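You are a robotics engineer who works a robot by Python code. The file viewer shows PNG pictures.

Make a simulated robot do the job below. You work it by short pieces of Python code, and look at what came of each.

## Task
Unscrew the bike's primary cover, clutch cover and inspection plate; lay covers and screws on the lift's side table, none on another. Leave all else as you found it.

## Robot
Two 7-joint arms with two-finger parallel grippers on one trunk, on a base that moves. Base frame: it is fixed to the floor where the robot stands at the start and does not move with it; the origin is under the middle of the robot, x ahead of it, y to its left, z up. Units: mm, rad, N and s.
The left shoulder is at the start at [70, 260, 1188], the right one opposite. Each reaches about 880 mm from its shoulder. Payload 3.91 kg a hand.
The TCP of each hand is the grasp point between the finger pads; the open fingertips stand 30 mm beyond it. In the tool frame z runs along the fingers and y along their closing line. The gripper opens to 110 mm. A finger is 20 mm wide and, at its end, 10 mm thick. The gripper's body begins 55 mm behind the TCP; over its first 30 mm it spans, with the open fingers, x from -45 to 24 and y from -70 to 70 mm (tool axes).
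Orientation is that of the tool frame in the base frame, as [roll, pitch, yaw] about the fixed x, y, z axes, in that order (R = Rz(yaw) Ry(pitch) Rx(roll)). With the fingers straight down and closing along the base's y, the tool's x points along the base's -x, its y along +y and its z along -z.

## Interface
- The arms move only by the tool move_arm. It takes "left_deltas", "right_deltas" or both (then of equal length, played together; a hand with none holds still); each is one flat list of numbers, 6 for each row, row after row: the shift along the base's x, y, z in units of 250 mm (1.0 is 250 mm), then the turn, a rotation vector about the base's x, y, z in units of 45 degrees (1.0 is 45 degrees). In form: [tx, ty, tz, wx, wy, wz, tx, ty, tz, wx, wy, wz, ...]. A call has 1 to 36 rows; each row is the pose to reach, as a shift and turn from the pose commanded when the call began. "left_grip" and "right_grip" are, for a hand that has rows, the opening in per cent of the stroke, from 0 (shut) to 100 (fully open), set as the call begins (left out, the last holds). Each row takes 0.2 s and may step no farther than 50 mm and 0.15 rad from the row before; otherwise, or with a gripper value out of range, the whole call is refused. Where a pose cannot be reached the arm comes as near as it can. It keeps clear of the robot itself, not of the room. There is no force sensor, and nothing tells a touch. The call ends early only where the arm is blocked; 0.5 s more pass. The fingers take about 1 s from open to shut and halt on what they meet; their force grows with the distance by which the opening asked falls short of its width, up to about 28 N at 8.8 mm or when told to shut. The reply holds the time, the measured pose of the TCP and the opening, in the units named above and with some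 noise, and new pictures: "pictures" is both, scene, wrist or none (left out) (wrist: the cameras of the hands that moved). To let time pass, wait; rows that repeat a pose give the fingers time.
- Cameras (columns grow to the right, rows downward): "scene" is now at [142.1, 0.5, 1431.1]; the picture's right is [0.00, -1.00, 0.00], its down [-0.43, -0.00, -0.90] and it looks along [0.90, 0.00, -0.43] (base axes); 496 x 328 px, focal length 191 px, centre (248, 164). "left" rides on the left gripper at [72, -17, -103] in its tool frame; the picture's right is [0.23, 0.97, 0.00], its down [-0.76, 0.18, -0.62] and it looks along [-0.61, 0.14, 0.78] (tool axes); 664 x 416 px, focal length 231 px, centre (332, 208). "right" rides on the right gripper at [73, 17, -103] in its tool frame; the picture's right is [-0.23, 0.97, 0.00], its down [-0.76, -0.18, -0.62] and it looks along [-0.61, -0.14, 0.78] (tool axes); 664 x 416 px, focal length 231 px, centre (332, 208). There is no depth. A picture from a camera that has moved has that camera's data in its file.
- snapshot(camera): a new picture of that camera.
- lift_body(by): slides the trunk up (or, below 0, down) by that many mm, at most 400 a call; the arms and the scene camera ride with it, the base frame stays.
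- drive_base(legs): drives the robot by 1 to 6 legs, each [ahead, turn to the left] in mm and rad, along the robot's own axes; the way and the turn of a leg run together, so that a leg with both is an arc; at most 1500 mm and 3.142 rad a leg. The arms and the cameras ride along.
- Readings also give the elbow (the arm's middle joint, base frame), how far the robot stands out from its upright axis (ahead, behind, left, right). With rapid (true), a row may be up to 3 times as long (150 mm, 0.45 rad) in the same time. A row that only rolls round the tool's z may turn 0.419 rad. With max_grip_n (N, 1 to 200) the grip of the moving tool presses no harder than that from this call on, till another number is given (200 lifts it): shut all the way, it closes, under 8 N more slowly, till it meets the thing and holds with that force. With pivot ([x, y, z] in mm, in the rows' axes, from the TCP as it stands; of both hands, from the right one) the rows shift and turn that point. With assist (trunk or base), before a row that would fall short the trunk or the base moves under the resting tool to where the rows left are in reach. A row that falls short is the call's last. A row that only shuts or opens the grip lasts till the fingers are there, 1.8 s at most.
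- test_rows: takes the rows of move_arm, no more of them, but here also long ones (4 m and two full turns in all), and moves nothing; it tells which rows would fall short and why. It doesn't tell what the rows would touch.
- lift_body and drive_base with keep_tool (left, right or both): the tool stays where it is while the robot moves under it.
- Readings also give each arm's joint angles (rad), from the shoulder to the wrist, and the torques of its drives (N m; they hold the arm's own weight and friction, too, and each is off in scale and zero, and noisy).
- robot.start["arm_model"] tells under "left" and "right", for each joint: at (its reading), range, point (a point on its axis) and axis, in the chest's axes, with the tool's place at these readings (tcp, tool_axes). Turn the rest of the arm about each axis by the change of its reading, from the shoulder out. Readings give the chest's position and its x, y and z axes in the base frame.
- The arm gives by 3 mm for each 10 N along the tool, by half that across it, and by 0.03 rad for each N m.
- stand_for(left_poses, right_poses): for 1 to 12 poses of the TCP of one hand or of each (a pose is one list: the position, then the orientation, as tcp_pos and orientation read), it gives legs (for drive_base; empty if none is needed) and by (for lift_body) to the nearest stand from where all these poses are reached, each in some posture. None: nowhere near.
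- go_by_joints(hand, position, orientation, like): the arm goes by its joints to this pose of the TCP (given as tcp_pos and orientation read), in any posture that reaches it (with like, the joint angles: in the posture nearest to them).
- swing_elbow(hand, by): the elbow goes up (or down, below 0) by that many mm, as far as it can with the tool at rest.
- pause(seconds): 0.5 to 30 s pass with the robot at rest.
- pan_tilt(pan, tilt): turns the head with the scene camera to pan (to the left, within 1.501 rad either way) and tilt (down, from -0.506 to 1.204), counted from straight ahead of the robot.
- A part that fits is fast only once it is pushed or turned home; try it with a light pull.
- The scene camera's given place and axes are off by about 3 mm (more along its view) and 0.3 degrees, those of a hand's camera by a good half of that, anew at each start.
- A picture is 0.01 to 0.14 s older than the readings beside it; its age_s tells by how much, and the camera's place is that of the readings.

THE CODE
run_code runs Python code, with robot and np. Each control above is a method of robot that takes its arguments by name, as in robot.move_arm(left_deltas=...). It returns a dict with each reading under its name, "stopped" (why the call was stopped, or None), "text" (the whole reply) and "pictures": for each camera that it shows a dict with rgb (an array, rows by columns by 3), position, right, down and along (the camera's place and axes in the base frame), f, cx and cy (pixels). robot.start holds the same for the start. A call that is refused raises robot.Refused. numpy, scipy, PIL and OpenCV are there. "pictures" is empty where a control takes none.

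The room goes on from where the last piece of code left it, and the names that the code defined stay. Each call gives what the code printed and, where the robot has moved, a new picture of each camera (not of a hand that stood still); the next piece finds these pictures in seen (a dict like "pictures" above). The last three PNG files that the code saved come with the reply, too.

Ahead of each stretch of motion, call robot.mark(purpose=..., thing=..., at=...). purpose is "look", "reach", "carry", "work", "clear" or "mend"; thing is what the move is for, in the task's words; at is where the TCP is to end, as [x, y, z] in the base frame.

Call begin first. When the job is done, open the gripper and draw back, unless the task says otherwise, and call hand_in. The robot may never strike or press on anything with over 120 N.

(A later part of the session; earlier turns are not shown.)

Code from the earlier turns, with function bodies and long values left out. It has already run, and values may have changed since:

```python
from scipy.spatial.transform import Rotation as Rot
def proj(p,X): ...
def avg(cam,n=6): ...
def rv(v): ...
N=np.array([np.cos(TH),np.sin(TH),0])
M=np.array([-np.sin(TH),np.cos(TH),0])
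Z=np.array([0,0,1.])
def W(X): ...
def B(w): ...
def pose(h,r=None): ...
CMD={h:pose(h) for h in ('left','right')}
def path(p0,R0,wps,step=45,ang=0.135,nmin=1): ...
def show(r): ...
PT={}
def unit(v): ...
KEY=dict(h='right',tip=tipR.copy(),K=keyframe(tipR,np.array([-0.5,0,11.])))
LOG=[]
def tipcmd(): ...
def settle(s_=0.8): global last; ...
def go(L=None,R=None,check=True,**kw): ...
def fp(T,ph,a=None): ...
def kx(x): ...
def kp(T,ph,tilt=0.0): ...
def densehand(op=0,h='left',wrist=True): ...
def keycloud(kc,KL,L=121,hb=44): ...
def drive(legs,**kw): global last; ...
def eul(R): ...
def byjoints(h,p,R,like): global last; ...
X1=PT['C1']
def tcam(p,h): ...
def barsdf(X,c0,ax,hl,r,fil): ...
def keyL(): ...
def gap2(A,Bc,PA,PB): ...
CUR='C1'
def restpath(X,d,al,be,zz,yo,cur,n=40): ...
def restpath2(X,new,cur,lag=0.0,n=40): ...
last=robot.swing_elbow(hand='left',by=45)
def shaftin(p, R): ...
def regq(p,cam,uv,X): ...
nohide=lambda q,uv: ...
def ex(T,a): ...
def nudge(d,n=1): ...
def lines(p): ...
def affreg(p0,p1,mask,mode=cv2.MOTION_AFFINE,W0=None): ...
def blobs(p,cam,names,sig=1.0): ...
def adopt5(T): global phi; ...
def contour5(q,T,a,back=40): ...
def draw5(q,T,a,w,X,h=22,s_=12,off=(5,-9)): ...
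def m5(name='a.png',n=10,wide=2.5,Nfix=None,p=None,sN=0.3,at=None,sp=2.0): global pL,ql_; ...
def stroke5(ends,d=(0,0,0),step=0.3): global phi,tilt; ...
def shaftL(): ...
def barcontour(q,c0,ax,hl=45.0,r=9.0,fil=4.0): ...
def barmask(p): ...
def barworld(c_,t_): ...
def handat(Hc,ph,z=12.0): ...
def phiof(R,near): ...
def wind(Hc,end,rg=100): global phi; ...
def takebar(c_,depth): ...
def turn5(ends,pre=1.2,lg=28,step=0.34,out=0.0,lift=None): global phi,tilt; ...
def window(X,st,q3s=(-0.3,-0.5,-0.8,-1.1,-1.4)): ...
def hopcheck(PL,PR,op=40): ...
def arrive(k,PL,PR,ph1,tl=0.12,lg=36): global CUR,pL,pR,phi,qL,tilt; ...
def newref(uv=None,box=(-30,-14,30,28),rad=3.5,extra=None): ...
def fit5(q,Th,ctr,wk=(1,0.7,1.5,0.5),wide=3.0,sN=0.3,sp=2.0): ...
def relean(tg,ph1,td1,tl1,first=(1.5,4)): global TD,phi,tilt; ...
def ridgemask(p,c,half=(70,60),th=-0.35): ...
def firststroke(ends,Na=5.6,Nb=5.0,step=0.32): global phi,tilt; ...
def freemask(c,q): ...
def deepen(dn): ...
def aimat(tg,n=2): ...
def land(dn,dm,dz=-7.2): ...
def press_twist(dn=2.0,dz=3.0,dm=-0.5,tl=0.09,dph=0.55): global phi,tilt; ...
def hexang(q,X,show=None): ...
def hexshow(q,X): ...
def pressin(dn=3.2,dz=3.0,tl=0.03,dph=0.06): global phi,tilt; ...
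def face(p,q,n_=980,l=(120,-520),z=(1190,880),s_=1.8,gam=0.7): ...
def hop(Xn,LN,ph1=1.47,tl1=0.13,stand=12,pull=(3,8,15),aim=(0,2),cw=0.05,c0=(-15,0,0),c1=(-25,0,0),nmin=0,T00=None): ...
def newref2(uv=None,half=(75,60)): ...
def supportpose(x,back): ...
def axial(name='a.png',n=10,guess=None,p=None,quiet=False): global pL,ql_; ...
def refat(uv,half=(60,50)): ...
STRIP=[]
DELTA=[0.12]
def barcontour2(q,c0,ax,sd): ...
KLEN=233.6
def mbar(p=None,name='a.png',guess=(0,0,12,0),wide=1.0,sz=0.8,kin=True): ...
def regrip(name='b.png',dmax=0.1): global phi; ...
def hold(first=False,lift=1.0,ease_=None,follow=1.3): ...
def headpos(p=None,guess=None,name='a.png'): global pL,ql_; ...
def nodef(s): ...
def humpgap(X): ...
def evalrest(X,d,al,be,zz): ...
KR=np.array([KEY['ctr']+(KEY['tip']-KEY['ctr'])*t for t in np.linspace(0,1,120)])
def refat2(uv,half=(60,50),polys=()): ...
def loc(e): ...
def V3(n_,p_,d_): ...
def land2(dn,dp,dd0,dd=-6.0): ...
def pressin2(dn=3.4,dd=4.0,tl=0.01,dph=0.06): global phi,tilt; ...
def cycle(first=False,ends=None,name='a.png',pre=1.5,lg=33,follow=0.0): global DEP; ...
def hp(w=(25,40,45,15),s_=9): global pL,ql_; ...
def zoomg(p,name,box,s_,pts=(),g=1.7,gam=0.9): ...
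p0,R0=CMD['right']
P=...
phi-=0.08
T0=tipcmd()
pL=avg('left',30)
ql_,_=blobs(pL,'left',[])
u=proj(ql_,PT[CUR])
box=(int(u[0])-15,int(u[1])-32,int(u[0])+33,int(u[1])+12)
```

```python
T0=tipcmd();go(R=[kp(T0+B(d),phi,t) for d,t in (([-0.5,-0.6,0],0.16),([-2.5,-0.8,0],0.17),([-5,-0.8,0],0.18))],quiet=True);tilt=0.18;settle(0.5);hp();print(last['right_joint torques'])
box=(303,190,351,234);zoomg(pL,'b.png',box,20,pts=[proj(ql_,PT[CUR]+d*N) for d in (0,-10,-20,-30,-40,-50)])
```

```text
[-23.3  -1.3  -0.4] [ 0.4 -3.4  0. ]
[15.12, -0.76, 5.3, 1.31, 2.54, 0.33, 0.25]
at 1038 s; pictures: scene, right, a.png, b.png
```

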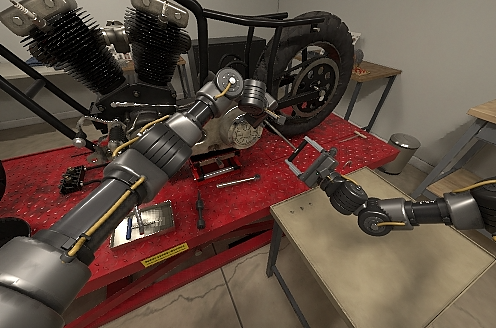

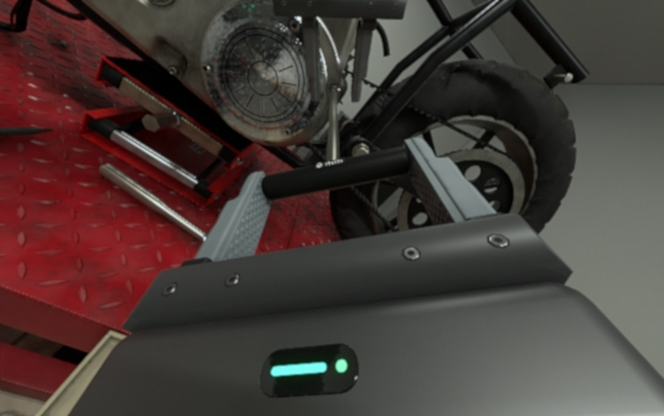

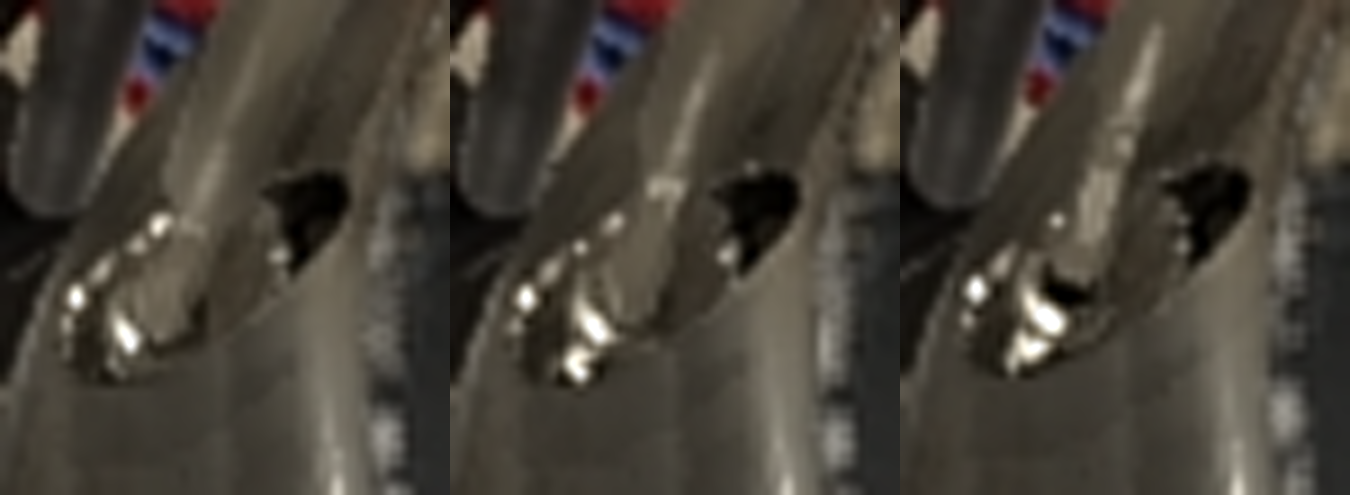

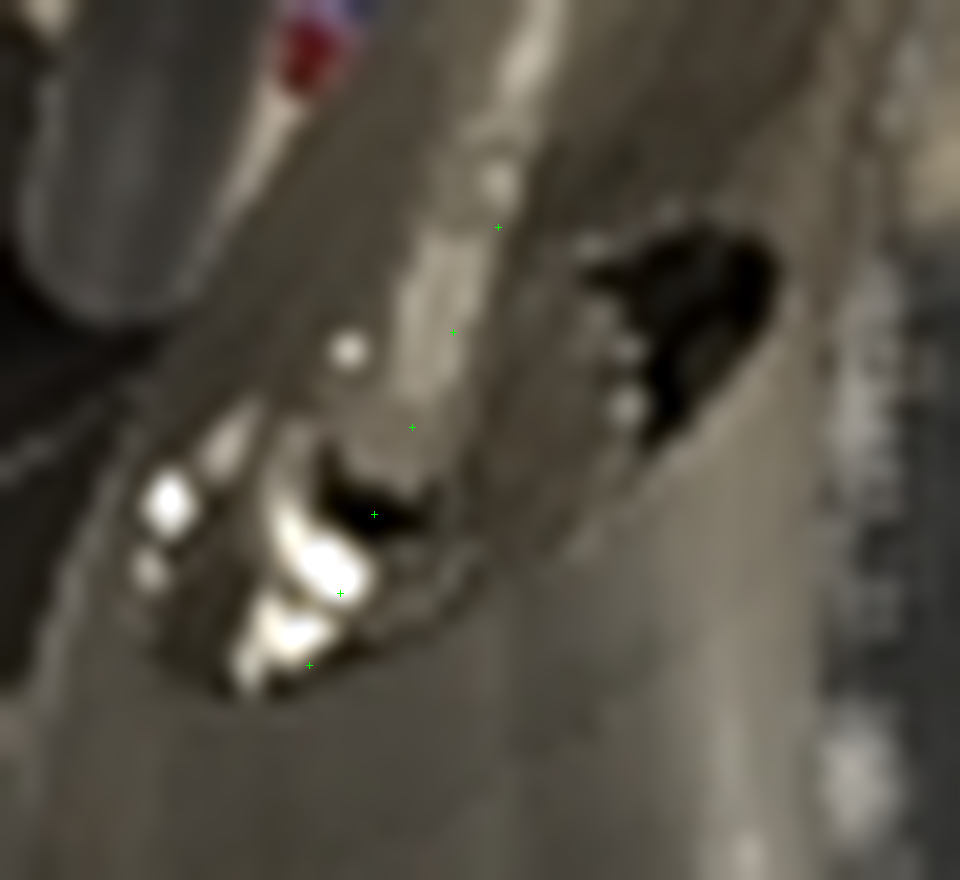

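```python
robot.mark(purpose='mend',thing='primary cover screw: reseat the key',at=[float(x) for x in CMD['right'][0]+12*N])
T0=tipcmd();go(R=[kp(T0+B(d),phi,t) for d,t in (([1.5,0.3,0],0.17),([4,0.4,0],0.13),([7,0.2,0],0.09),([10,0,0.2],0.06),([12,0,0.2],0.05))],quiet=True);tilt=0.05;settle(0.5);hp();print(last['right_joint torques'])
box=(303,190,351,234);zoomg(pL,'b.png',box,20,pts=[proj(ql_,PT[CUR]+d*N) for d in (0,-10,-20,-30,-40,-50)]);e=m5(p=pL,at=[-11,0,0],wide=3,sp=3,sN=0.5,name=None)
```

```text
[-11.3  -1.3  -0.2] [-0.8 -1.9  1.3]
[16.22, -0.51, 6.16, 0.79, 3.18, 0.49, 0.29]
t 1040.0 phi -4.13 tip [-11.04   2.04  -0.55] cmd [-11.3  -1.3  -0.2] axis [0.05  0.037] score 27 err [-0.8 -1.9  1.3] scale -0.41 tq [16.22, -0.51, 6.16, 0.79, 3.18, 0.49, 0.29]
at 1040 s; pictures: scene, right, a.png, b.png
```

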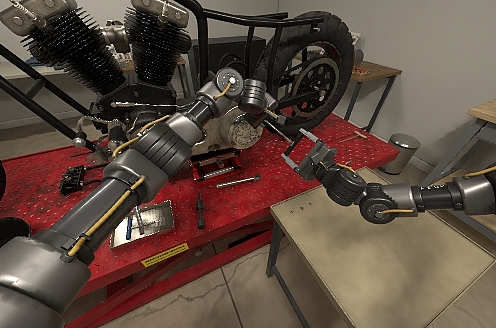

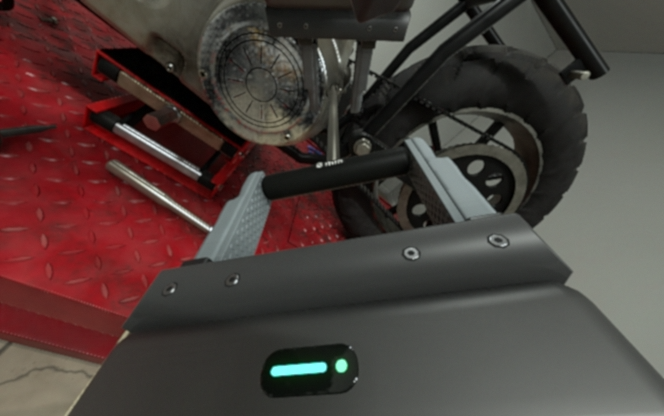

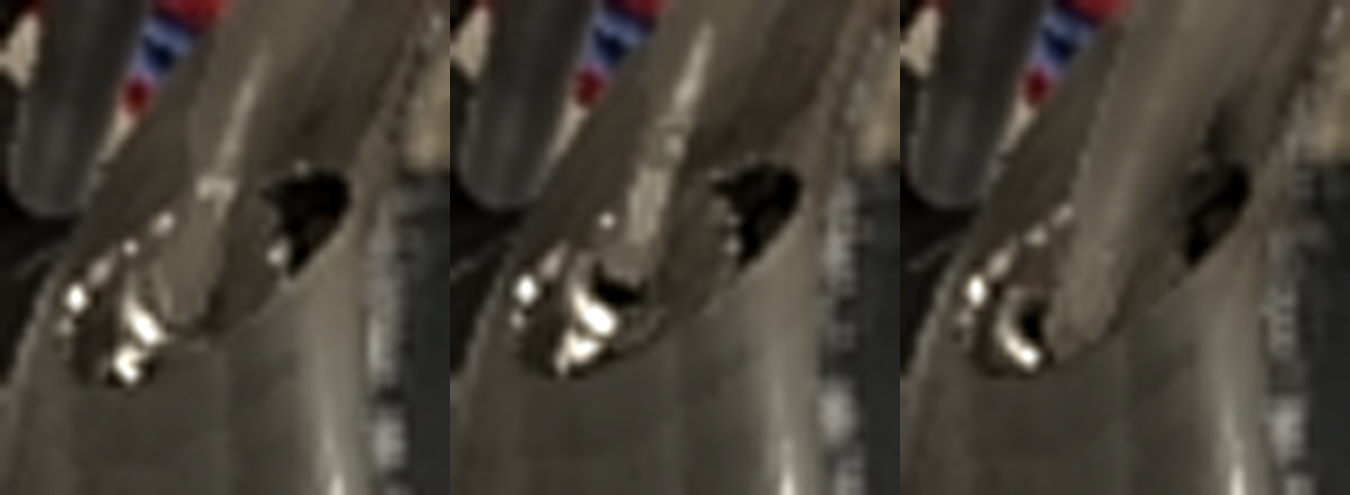

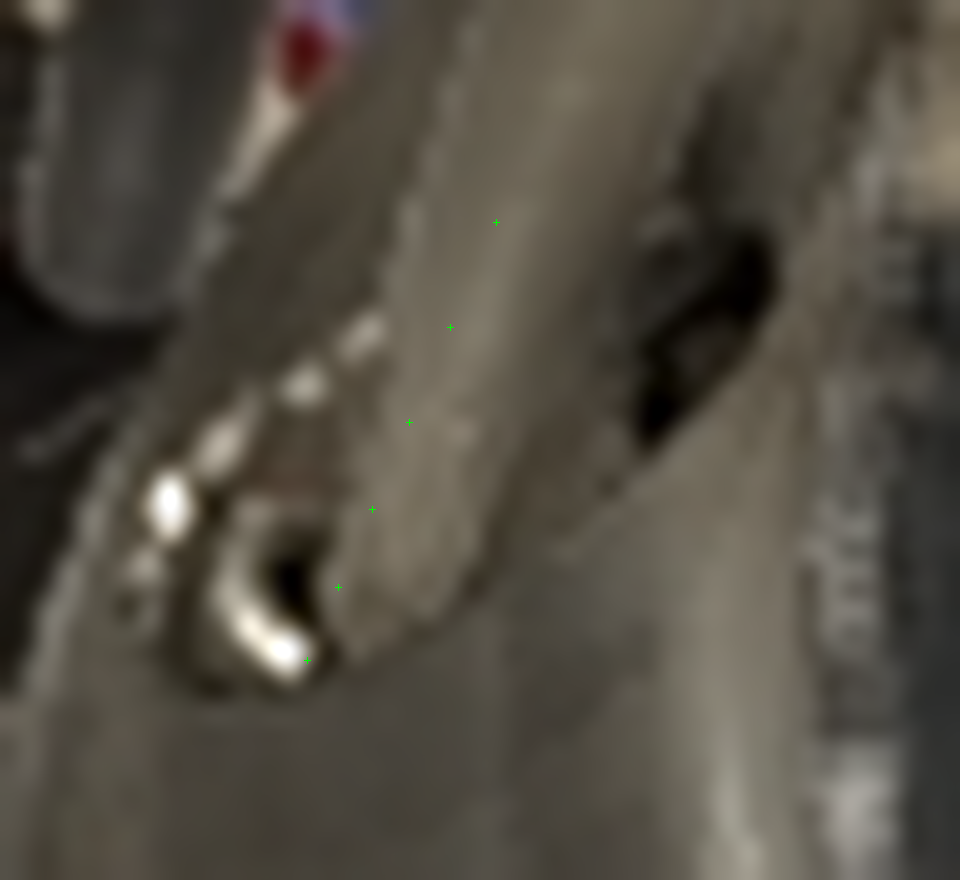

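```python
T=LOG[-1]['T'];adopt5(T-((T-tipcmd())@N)*N);td=unit(0.72*M-0.69*Z)
relean(W(-12.3*N+1.8*td),phi+0.03,td,0.13,first=(1.0,));e=m5(at=W(tipcmd()-PT[CUR]),wide=3,sp=3);print(loc(e))
```

```text
tip in tool [  2.8   1.3 255.7]
t 1042.4 phi -4.10 tip [-12.3    1.09  -0.73] cmd [-12.3   1.3  -1.2] axis [ 0.097 -0.089] score 37 err [ 0.9 -0.2  0.5] scale -0.14 tq [15.79, -2.46, 6.55, -0.45, 3.46, 0.07, 0.26]
[-12.3   -0.09   1.29]
at 1042 s; pictures: scene, right, a.png
```

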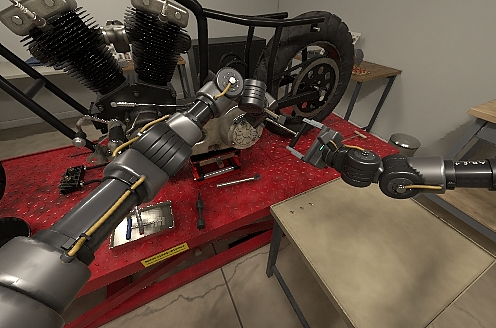

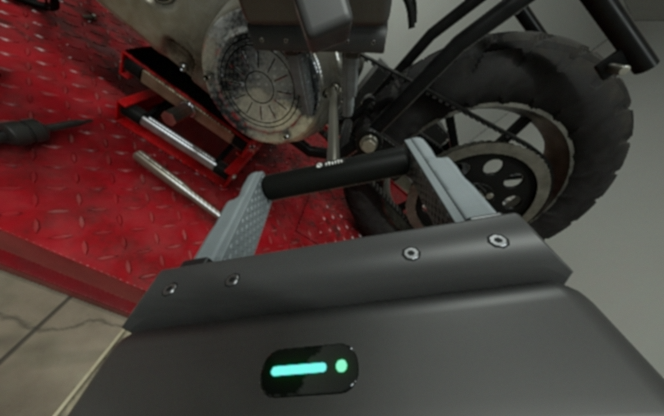

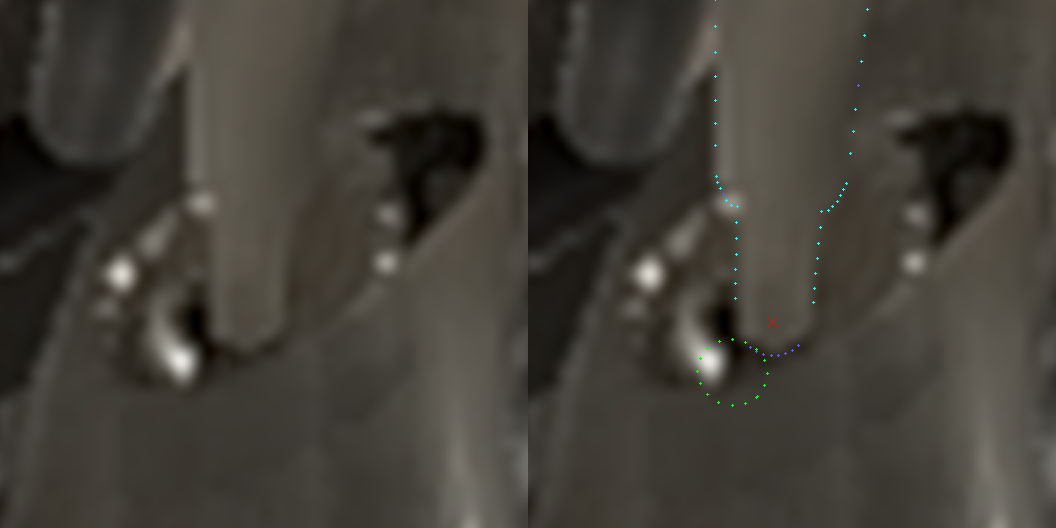

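```python
T0=tipcmd();go(R=[kp(T0+V3(*d),phi,tilt) for d in ([1.2,0,0],[2.4,0,-0.3],[2.8,0,-2],[3.0,0,-4.3],[3.0,0,-6])],quiet=True);settle(0.5);e=m5(at=[-9.3,0,-0.2],wide=3,sp=3);print(loc(e))
```

```text
t 1044.3 phi -4.10 tip [-9.32 -0.98 -0.57] cmd [-9.3 -3.   2.9] axis [ 0.104 -0.105] score 37 err [-0.2  0.7  0.5] scale -0.28 tq [17.69, -1.72, 7.75, -1.72, 4.37, -0.35, 0.31]
[-9.32 -0.98 -0.32]
at 1044 s; pictures: scene, right, a.png
```

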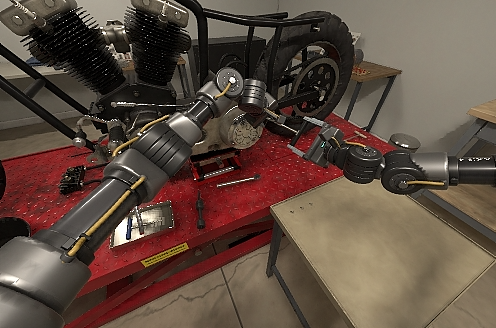

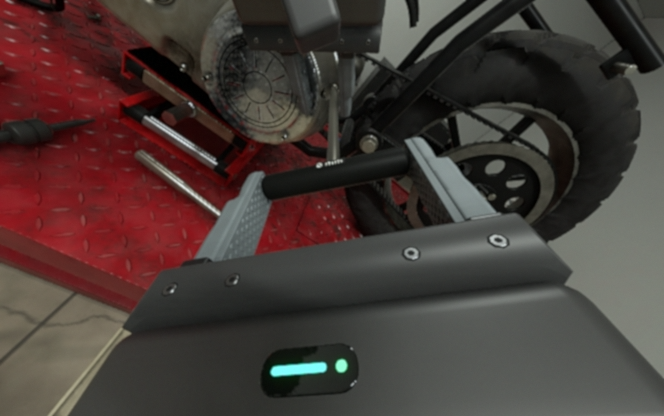

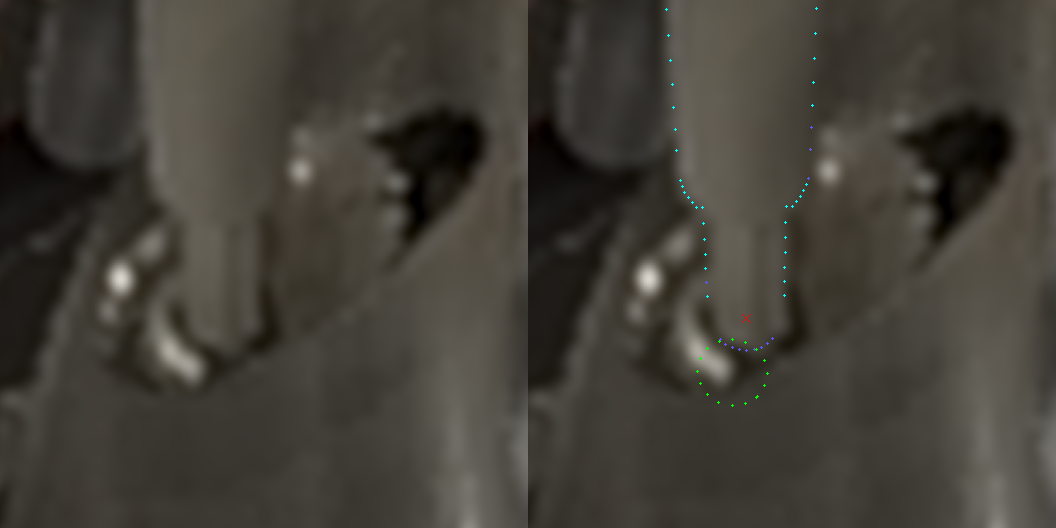

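```python
T0=tipcmd();P=[kp(T0+V3(5.3*min(1,1.4*t),0,4.3*t),phi-0.10*t*t,tilt+(0.01-tilt)*t) for t in (0.2,0.45,0.75,1)]
go(R=P,quiet=True);phi-=0.10;tilt=0.01;settle(0.5);e=m5(at=[-5.5,0,0],wide=3,sp=3,sN=1.5);print(loc(e))
print('axial',axial(None,guess=-6,p=pL))
```

```text
t 1046.1 phi -4.20 tip [-5.87 -1.35 -1.72] cmd [-4.   0.1 -0.1] axis [ 0.012 -0.019] score 38 err [-4.7 -3.5  3. ] scale -1.58 tq [17.02, -3.27, 7.66, -1.69, 3.07, 0.38, 0.26]
[-5.87 -2.17  0.22]
t 1046.1 turns 8.61 tip [-10.25   0.41   2.96] score 45 cmdN -4.0 errR [-4.7 -3.5  3. ] grips 36.5 89.0
axial -10.249052701760645
at 1046 s; pictures: scene, right, a.png
```

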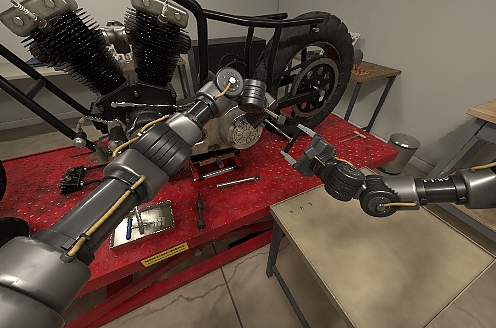

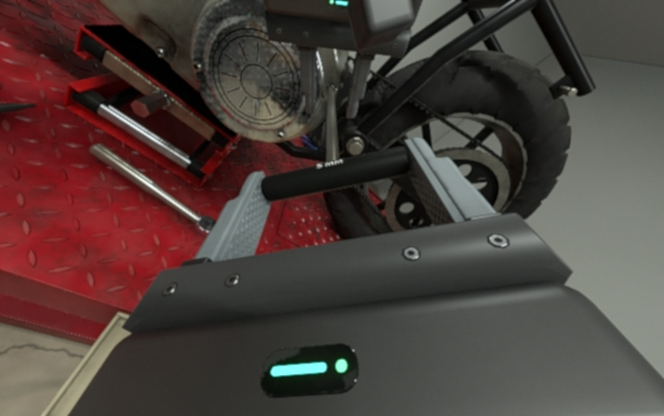

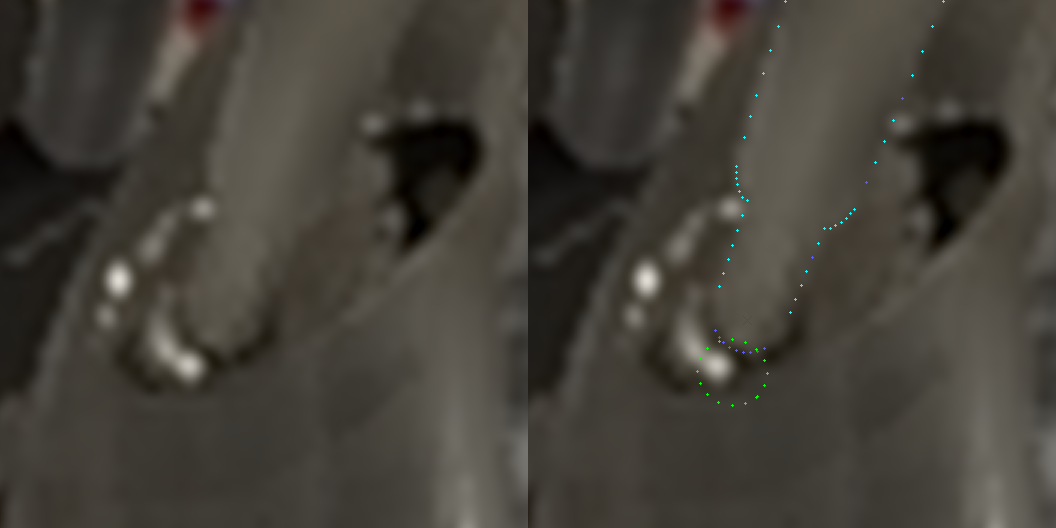

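```python
T0=tipcmd();P=[kp(T0+B([-0.8*min(1,3*t),0.5*t,-0.3*t]),phi+0.2*t,0.01*(1-t)) for t in np.linspace(0,1,6)[1:]]
go(R=P,quiet=True);phi+=0.2;tilt=0.0;settle(0.5);print('axial',axial('a.png',guess=-7.5));print(last['right_joint torques'])
```

```text
Traceback (most recent call last):
  File "code483", line 2, in <module>
    go(R=P,quiet=True);phi+=0.2;tilt=0.0;settle(0.5);print('axial',axial('a.png',guess=-7.5));print(last['right_joint torques'])
                                                                   ~~~~~^^^^^^^^^^^^^^^^^^^^
  File "code428", line 16, in axial
    if name: sheet(STRIP[-4:],name,4)
             ~~~~~^^^^^^^^^^^^^^^^^^^
  File "code109", line 11, in sheet
    Image.fromarray(np.vstack([np.hstack(ims[i:i+cols]) for i in range(0,len(ims),cols)])).save(name)
                               ~~~~~~~~~^^^^^^^^^^^^^^^
ValueError: all the input array dimensions except for the concatenation axis must match exactly, but along dimension 0, the array at index 0 has size 495 and the array at index 2 has size 560
at 1048 s; pictures: scene, right
```

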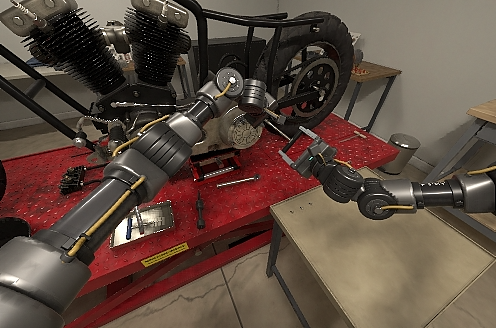

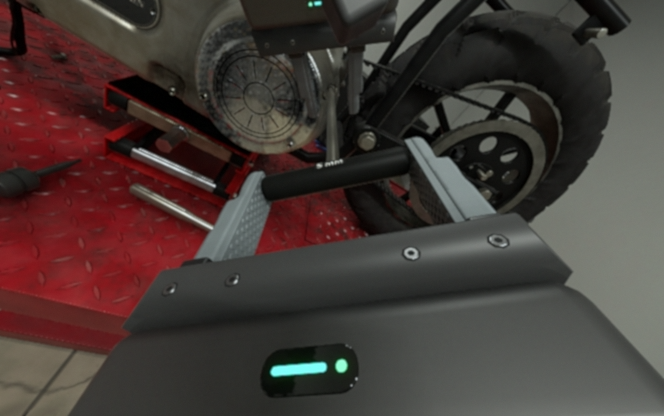

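```python
STRIP.clear();print('axial',axial('a.png',guess=-7.5));print(last['right_joint torques']);e=m5(p=pL,at=[-7,0,0],wide=3,sp=3,sN=1.5,name='b.png')
```

```text
t 1048.1 turns 8.61 tip [-11.12   0.01   3.67] score 42 cmdN -4.8 errR [-4.2 -4.2  2.2] grips 36.5 89.0
axial -11.123279034808553
[16.86, -3.1, 7.37, -0.72, 2.74, 0.44, 0.27]
t 1048.1 phi -4.00 tip [-7.22 -0.96 -1.81] cmd [-4.8  0.6 -0.4] axis [ 0.005 -0.011] score 37 err [-4.2 -4.2  2.2] scale -1.36 tq [16.86, -3.1, 7.37, -0.72, 2.74, 0.44, 0.27]
at 1048 s; pictures: a.png, b.png
```

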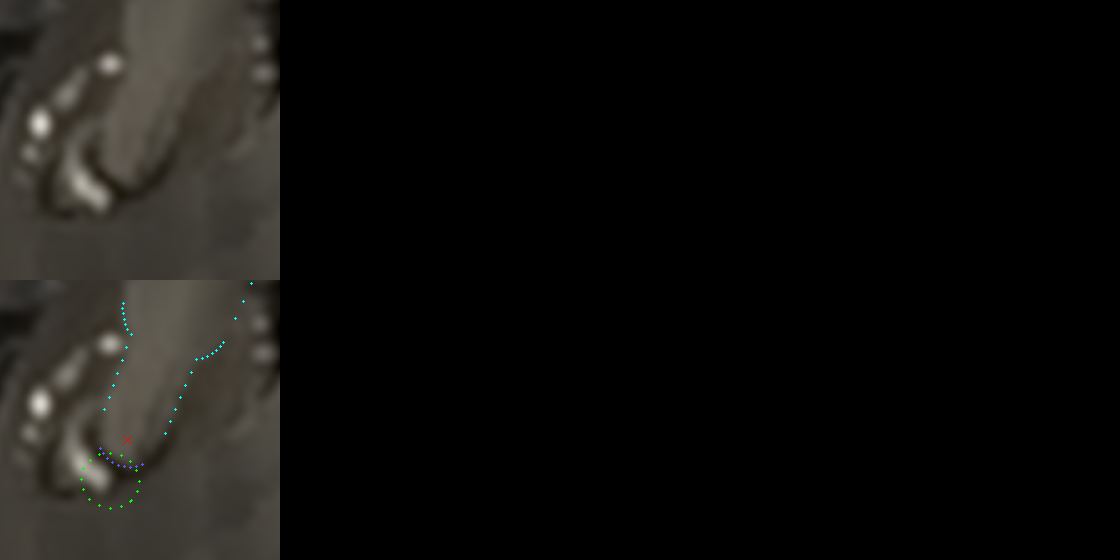

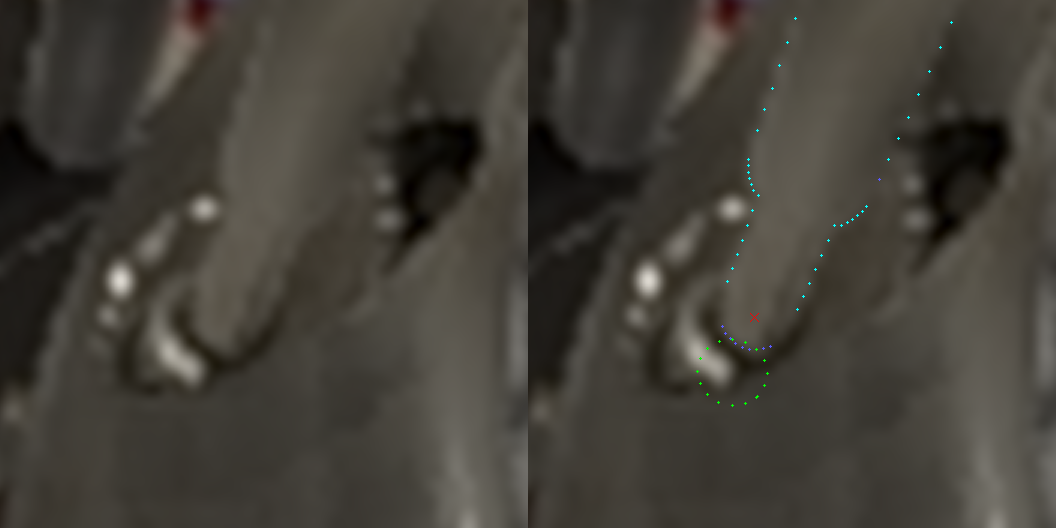

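```python
yb=np.cos(phi)*M+np.sin(phi)*Z;print(W(yb));dr=rv(N*(-0.52))@yb;print('drag',W(dr));TD=-dr
T0=PT[CUR]+B([-4.8,0.2,-0.2]);P=[kp(T0+d*N+b*dr,phi,t) for d,b,t in ((-2,0,0.02),(-3,1,0.06),(-3.3,3,0.10),(-3.4,5,0.12),(-3.4,6,0.12))]
print(min(gap2(densehand(36,'left'),densehand(90,'right'),[CMD['left']],P)),min(gap2(densehand(36,'left'),KR,[CMD['left']],P)))
```

```text
[-0.    -0.654  0.757]
drag [-0.    -0.191  0.982]
31 15
at 1048 s; pictures: none, as the robot has not moved
```

```python
go(R=P,quiet=True);tilt=0.12;settle(0.5);e=m5(at=[-9.3,0,0],wide=3,sp=3,sN=0.5,name='b.png');print(last['right_joint torques'])
```

```text
t 1050.1 phi -4.00 tip [-9.36 -0.98 -0.53] cmd [-8.2 -0.9  5.7] axis [ 0.028 -0.147] score 37 err [ 0.3 -1.2  1.7] scale -0.30 tq [16.43, -2.83, 7.31, -0.78, 3.66, -0.02, 0.29]
[16.43, -2.83, 7.31, -0.78, 3.66, -0.02, 0.29]
at 1050 s; pictures: scene, right, b.png
```

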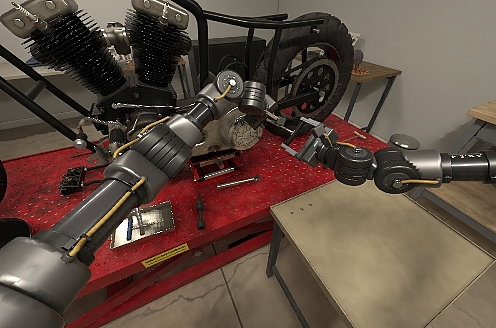

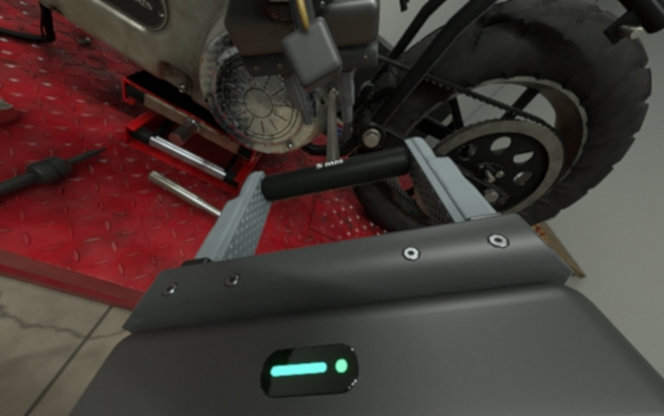

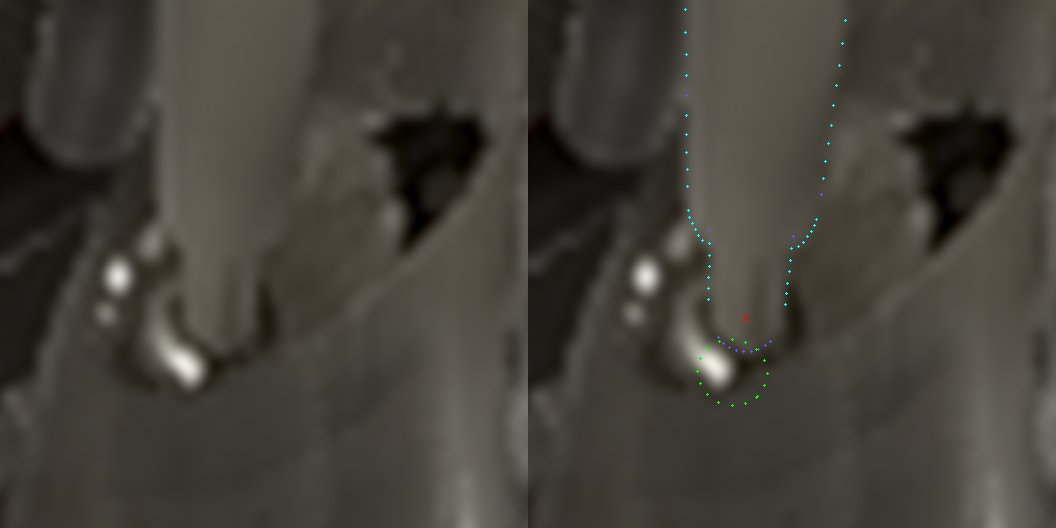

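```python
P=[kp(T0+d*N+b*dr,phi,t) for d,b,t in ((-2.6,5.5,0.10),(-2.0,4,0.06),(-1.8,2,0.03),(-1.8,0.5,0.0))]
go(R=P,quiet=True);tilt=0.0;settle(0.5);print('axial',axial('a.png',guess=-9));print(last['right_joint torques'])
```

```text
t 1051.7 turns 8.61 tip [-8.15  0.6   3.09] score 43 cmdN -6.6 errR [ 0.8 -1.8  2.8] grips 36.5 89.0
axial -8.151110923880111
[15.65, -1.87, 5.94, 0.29, 2.1, 0.41, 0.27]
at 1052 s; pictures: scene, right, a.png
```

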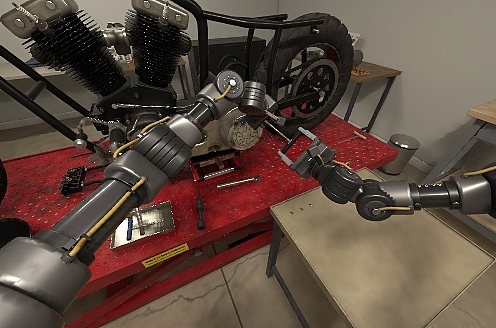

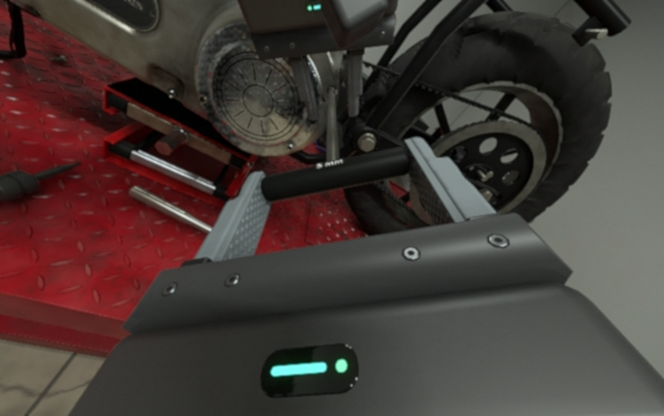

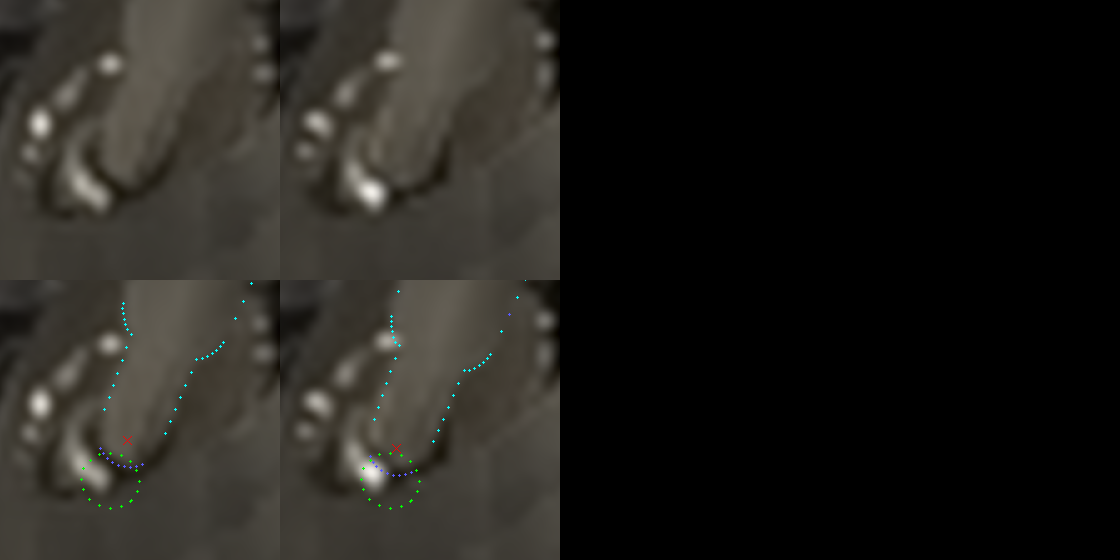

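```python
T1=tipcmd();P=[kp(T1+B([d,0.4,-0.3]),phi-a,0) for d,a in ((1.5,0.03),(2.8,0.1),(3.4,0.2),(3.4,0.3),(2.6,0.38))]
robot.mark(purpose='work',thing='primary cover screw',at=[float(x) for x in P[-1][0]])
go(R=P,quiet=True);phi-=0.38;settle(0.5);print('axial',axial('a.png',guess=-6.5));print(last['right_joint torques'])
```

```text
t 1053.7 turns 8.61 tip [-8.81  0.59  1.83] score 44 cmdN -4.0 errR [-0.  -1.4 -0.4] grips 36.5 88.9
axial -8.814187567531917
[17.35, -1.18, 5.83, -0.56, 2.96, 0.2, 0.12]
at 1054 s; pictures: scene, right, a.png
```

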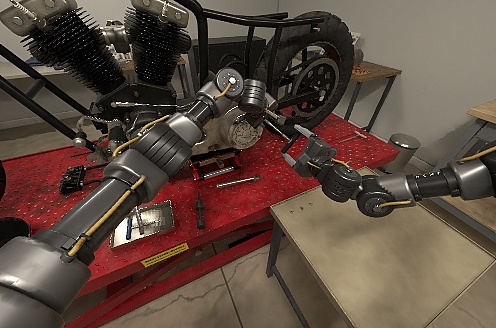

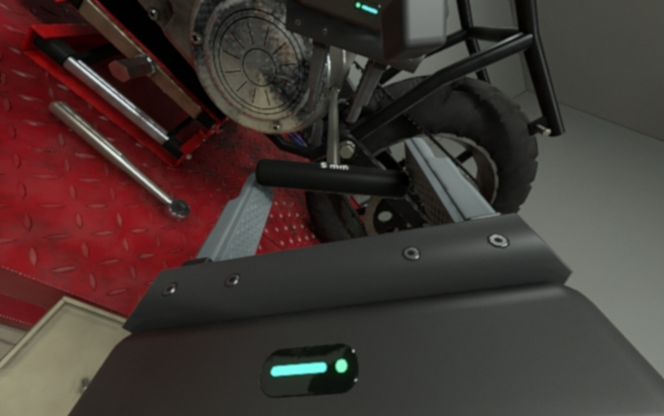

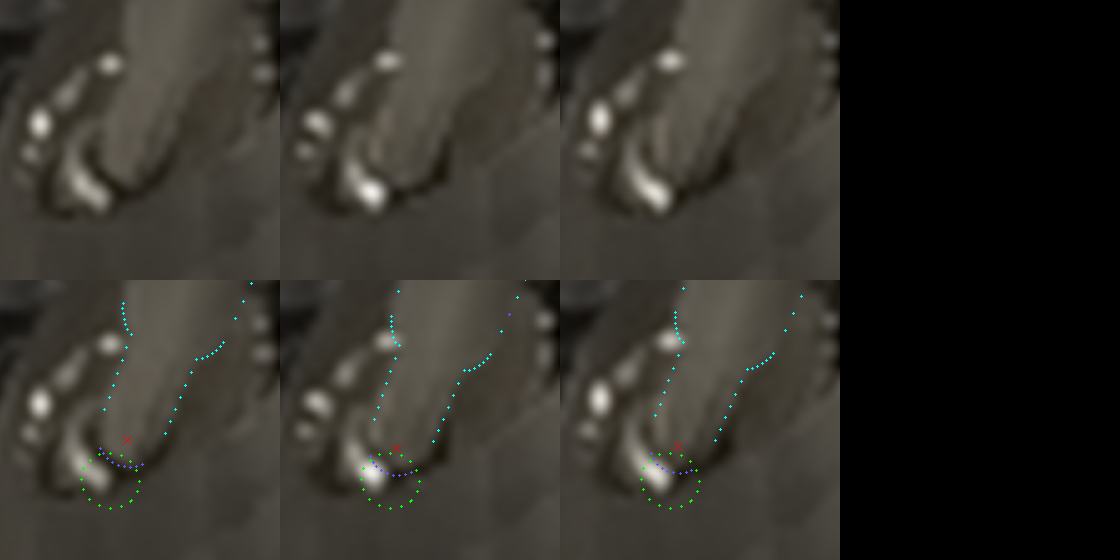

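```python
robot.mark(purpose='mend',thing='5 mm key: take the handle anew',at=[float(x) for x in CMD['right'][0]])
DEP=-8.3;x=shaftL();pl,Rl=CMD['left']
go(L=[(pl+x[1]*Rl[:,1]+0.5*Z,Rl)],lg=0,quiet=True);settle(0.5);show(last)
c_,t_=mbar(None,'b.png',guess=(0,-1,19,12),wide=0.9,kin=False,sz=3,pw=0.2)
```

```text
shaft in left tool [ 0.   0.9 17.5] [-0.881  0.003  0.473] tip is 74 ahead
t=1055.0 stopped=None
 left W=[ 895.8 -415.2 1068.9] err=[ 1.  -0.7 -0.6] rot=[0.003 0.003 0.003] grip=7.7 q=[ 1.43 -0.08 -0.81  0.78 -1.01 -0.84  2.46]
 right W=[ 725.7 -427.7 1055.4] err=[-0.  -1.4 -0.4] rot=[0.069 0.007 0.006] grip=88.7 q=[ 1.64  0.61 -2.29  1.98  0.83 -0.76 -3.01]
 bar [ 0.8 -1.3 18.2] turn 0.336 score 37;
at 1055 s; pictures: scene, left, b.png
```

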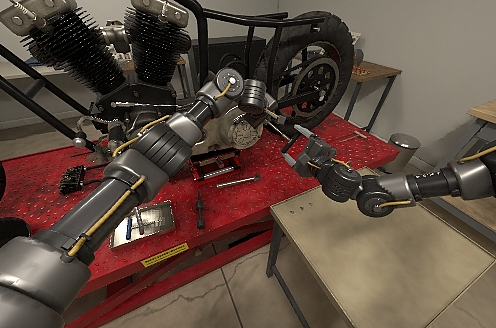

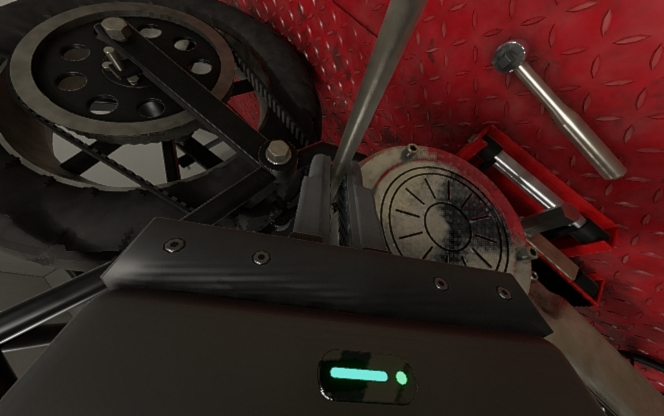

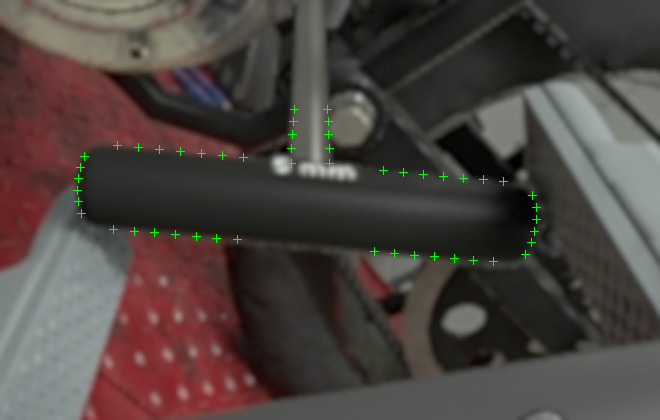

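```python
handat.__defaults__=(14.0,)
go(R=[CMD['right']],rg=100,quiet=True);settle(0.5)
c_,t_=mbar(None,'a.png',guess=(0.5,-2,18,0.33*45),wide=0.7,sz=1.0);p2,R2=pose('right');pb=phiof(R2@rv(Z*t_),phi);print('bar phi',pb)
Hc,Rb=barworld(c_+[0,1.0,0],t_);Hc=Hc+N*((PT[CUR]@N+DEP-KLEN)-Hc@N);print(W(Hc-PT[CUR]))
end=pb+np.pi;wind(Hc,end)
c_,t_=mbar(None,'b.png',guess=(0,-1,14,0),wide=0.7);print(c_,t_);show(last)
```

```text
bar [ 1.9 -3.3 18.2] turn 0.352 score 39;bar phi -3.9694648334662617
[-241.9      1.542   -1.736]
 bar [-2.7 -2.5 14.1] turn -0.055 score 34;[-2.711 -2.504 14.082] -0.055209976963604135
t=1059.2 stopped=None
 left W=[ 895.9 -414.8 1068.8] err=[ 1.1 -0.3 -0.7] rot=[0.005 0.004 0.003] grip=7.7 q=[ 1.43 -0.08 -0.81  0.78 -1.01 -0.84  2.46]
 right W=[ 730.2 -424.2 1054.4] err=[ 0.6 -0.4  0.3] rot=[ 0.066 -0.005 -0.012] grip=109.8 q=[ 1.21  0.7  -1.64  1.98  0.52 -0.7   0.3 ]
at 1059 s; pictures: scene, right, a.png, b.png
```

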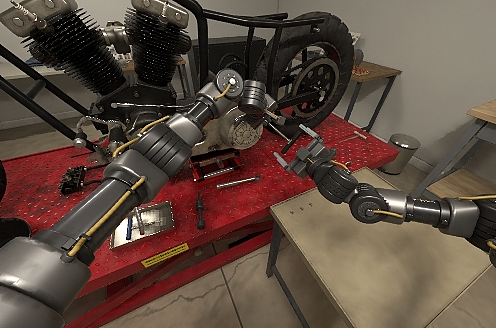

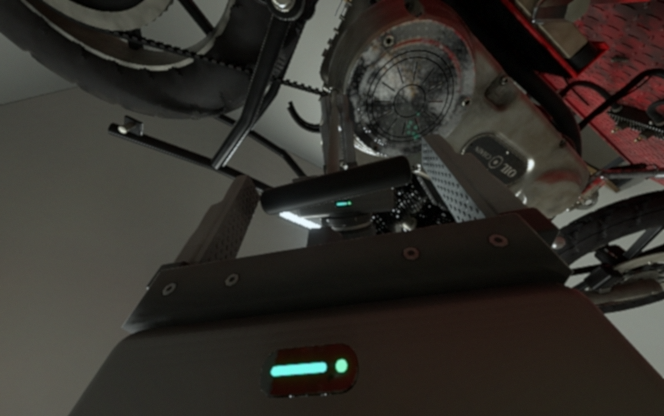

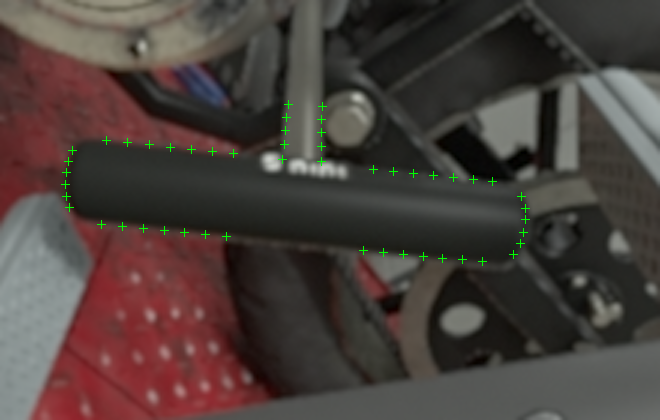

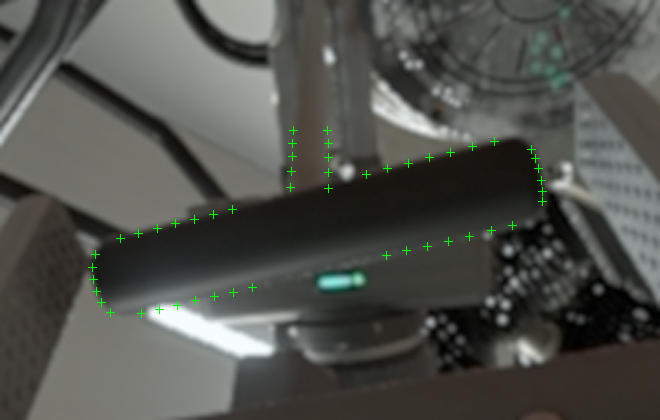

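```python
p,R=CMD['right'];CMD['right']=(p,rv(N*0.063)@R);phi+=0.063
p,R=CMD['right'];pe=p+R@[c_[0]*0.8,(c_[1]+1)*0.8,0];phi+=t_;go(R=[(pe,fp(X1,phi)[1])],quiet=True);settle(0.5);show(last)
c_,t_=mbar(None,'b.png',guess=(0,-1,14,0),wide=0.5);DELTA[0]=t_
takebar(c_,DEP);print(last['right_joint torques'])
```

```text
t=1060.3 stopped=None
 left W=[ 895.9 -414.8 1068.8] err=[ 1.1 -0.3 -0.7] rot=[0.005 0.004 0.003] grip=7.7 q=[ 1.43 -0.08 -0.81  0.79 -1.01 -0.84  2.46]
 right W=[ 731.2 -424.6 1055. ] err=[ 1.6 -1.4 -1.5] rot=[-0.001 -0.003 -0.011] grip=109.8 q=[ 1.22  0.7  -1.65  1.99  0.52 -0.7   0.25]
 bar [-0.3 -1.4 13.5] turn 0.005 score 32;grip 89.3 tip in tool [  2.   -1.  247.6] [  0.5   2.  246.7]
[15.0, 0.76, 6.32, 2.33, 2.68, 0.38, 0.21]
at 1062 s; pictures: scene, right, b.png
```

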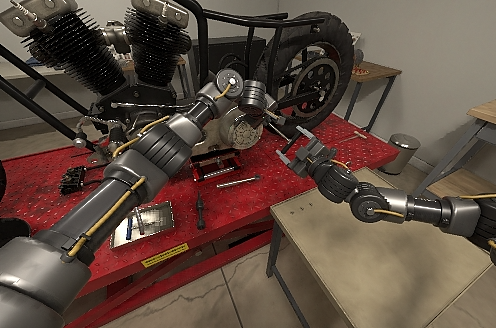

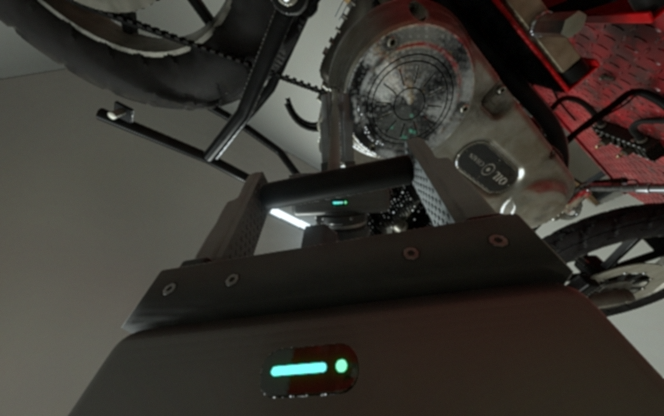

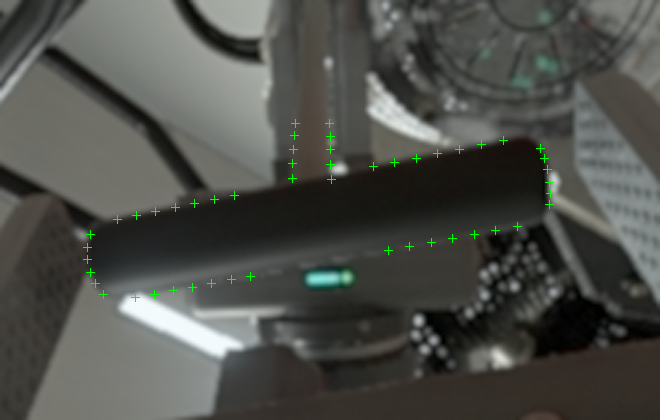

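```python
p0,R0=CMD['right'];T0=tipcmd();phi=phiof(R0@KEY['K'],phi);print(phi,W(T0-PT[CUR]))
robot.mark(purpose='work',thing='primary cover screw',at=[float(x) for x in p0])
go(L=[CMD['left']],R=[(p0,R0)],lg=33,quiet=True);print(last['right_joint torques'])
def rollby(a,dn=0.0,n=2):
    global phi
    p0,R0=CMD['right'];T0=tipcmd();ax=unit(R0@(KEY['tip']-KEY['ctr']));P=[]
    for t in np.linspace(0,1,n+1)[1:]: R=rv(ax*a*t)@R0;P.append((T0+dn*t*N-R@KEY['tip'],R))
    go(R=P,quiet=True);phi+=a;settle(0.5);print('phi %.2f'%phi,last['right_joint torques'],W(pose('right')[0]-CMD['right'][0]).round(1),W(Rot.from_matrix(pose('right')[1]@CMD['right'][1].T).as_rotvec()).round(3))
rollby(-0.07,0,1);c_,t_=mbar(None,None,guess=(0,-1,14,0),wide=0.4)
```

```text
-0.8201036219502378 [-8.3    1.583 -0.544]
[15.62, 0.85, 6.55, 2.32, 2.6, 0.59, 0.25]
phi -0.89 [17.6, 1.8, 7.59, 1.64, 2.73, 0.49, -0.43] [ 0.9 -0.4  0.7] [ 0.031 -0.002 -0.009]
 bar [ 0.2 -1.1 13.2] turn 0.015 score 34;
at 1064 s; pictures: scene, left
```

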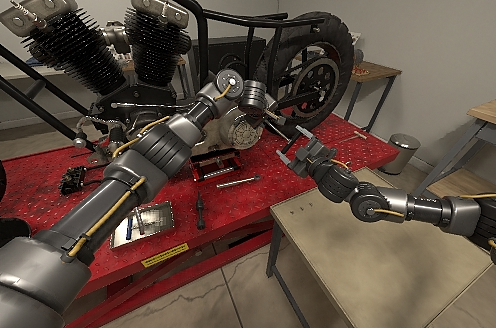

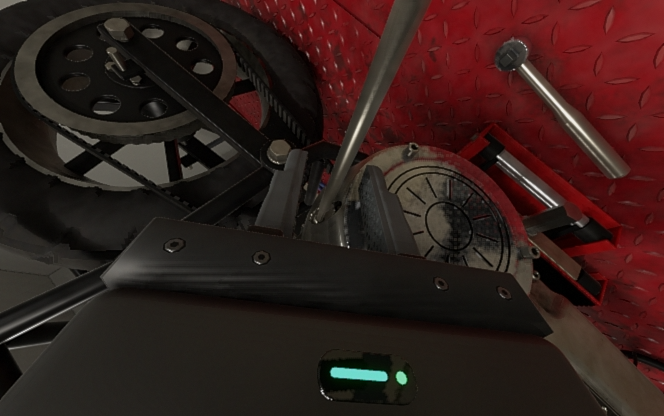

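```python
rollby(0.015,-2.5,2);STRIP.clear();hp()
```

```text
phi -0.88 [15.29, 0.22, 6.89, 1.89, 3.01, 0.52, 0.27] [ 1.8 -1.6  0.9] [-0.005  0.    -0.009]
[-10.8   1.6  -0.5] [ 1.8 -1.6  0.9]
at 1066 s; pictures: scene, a.png
```

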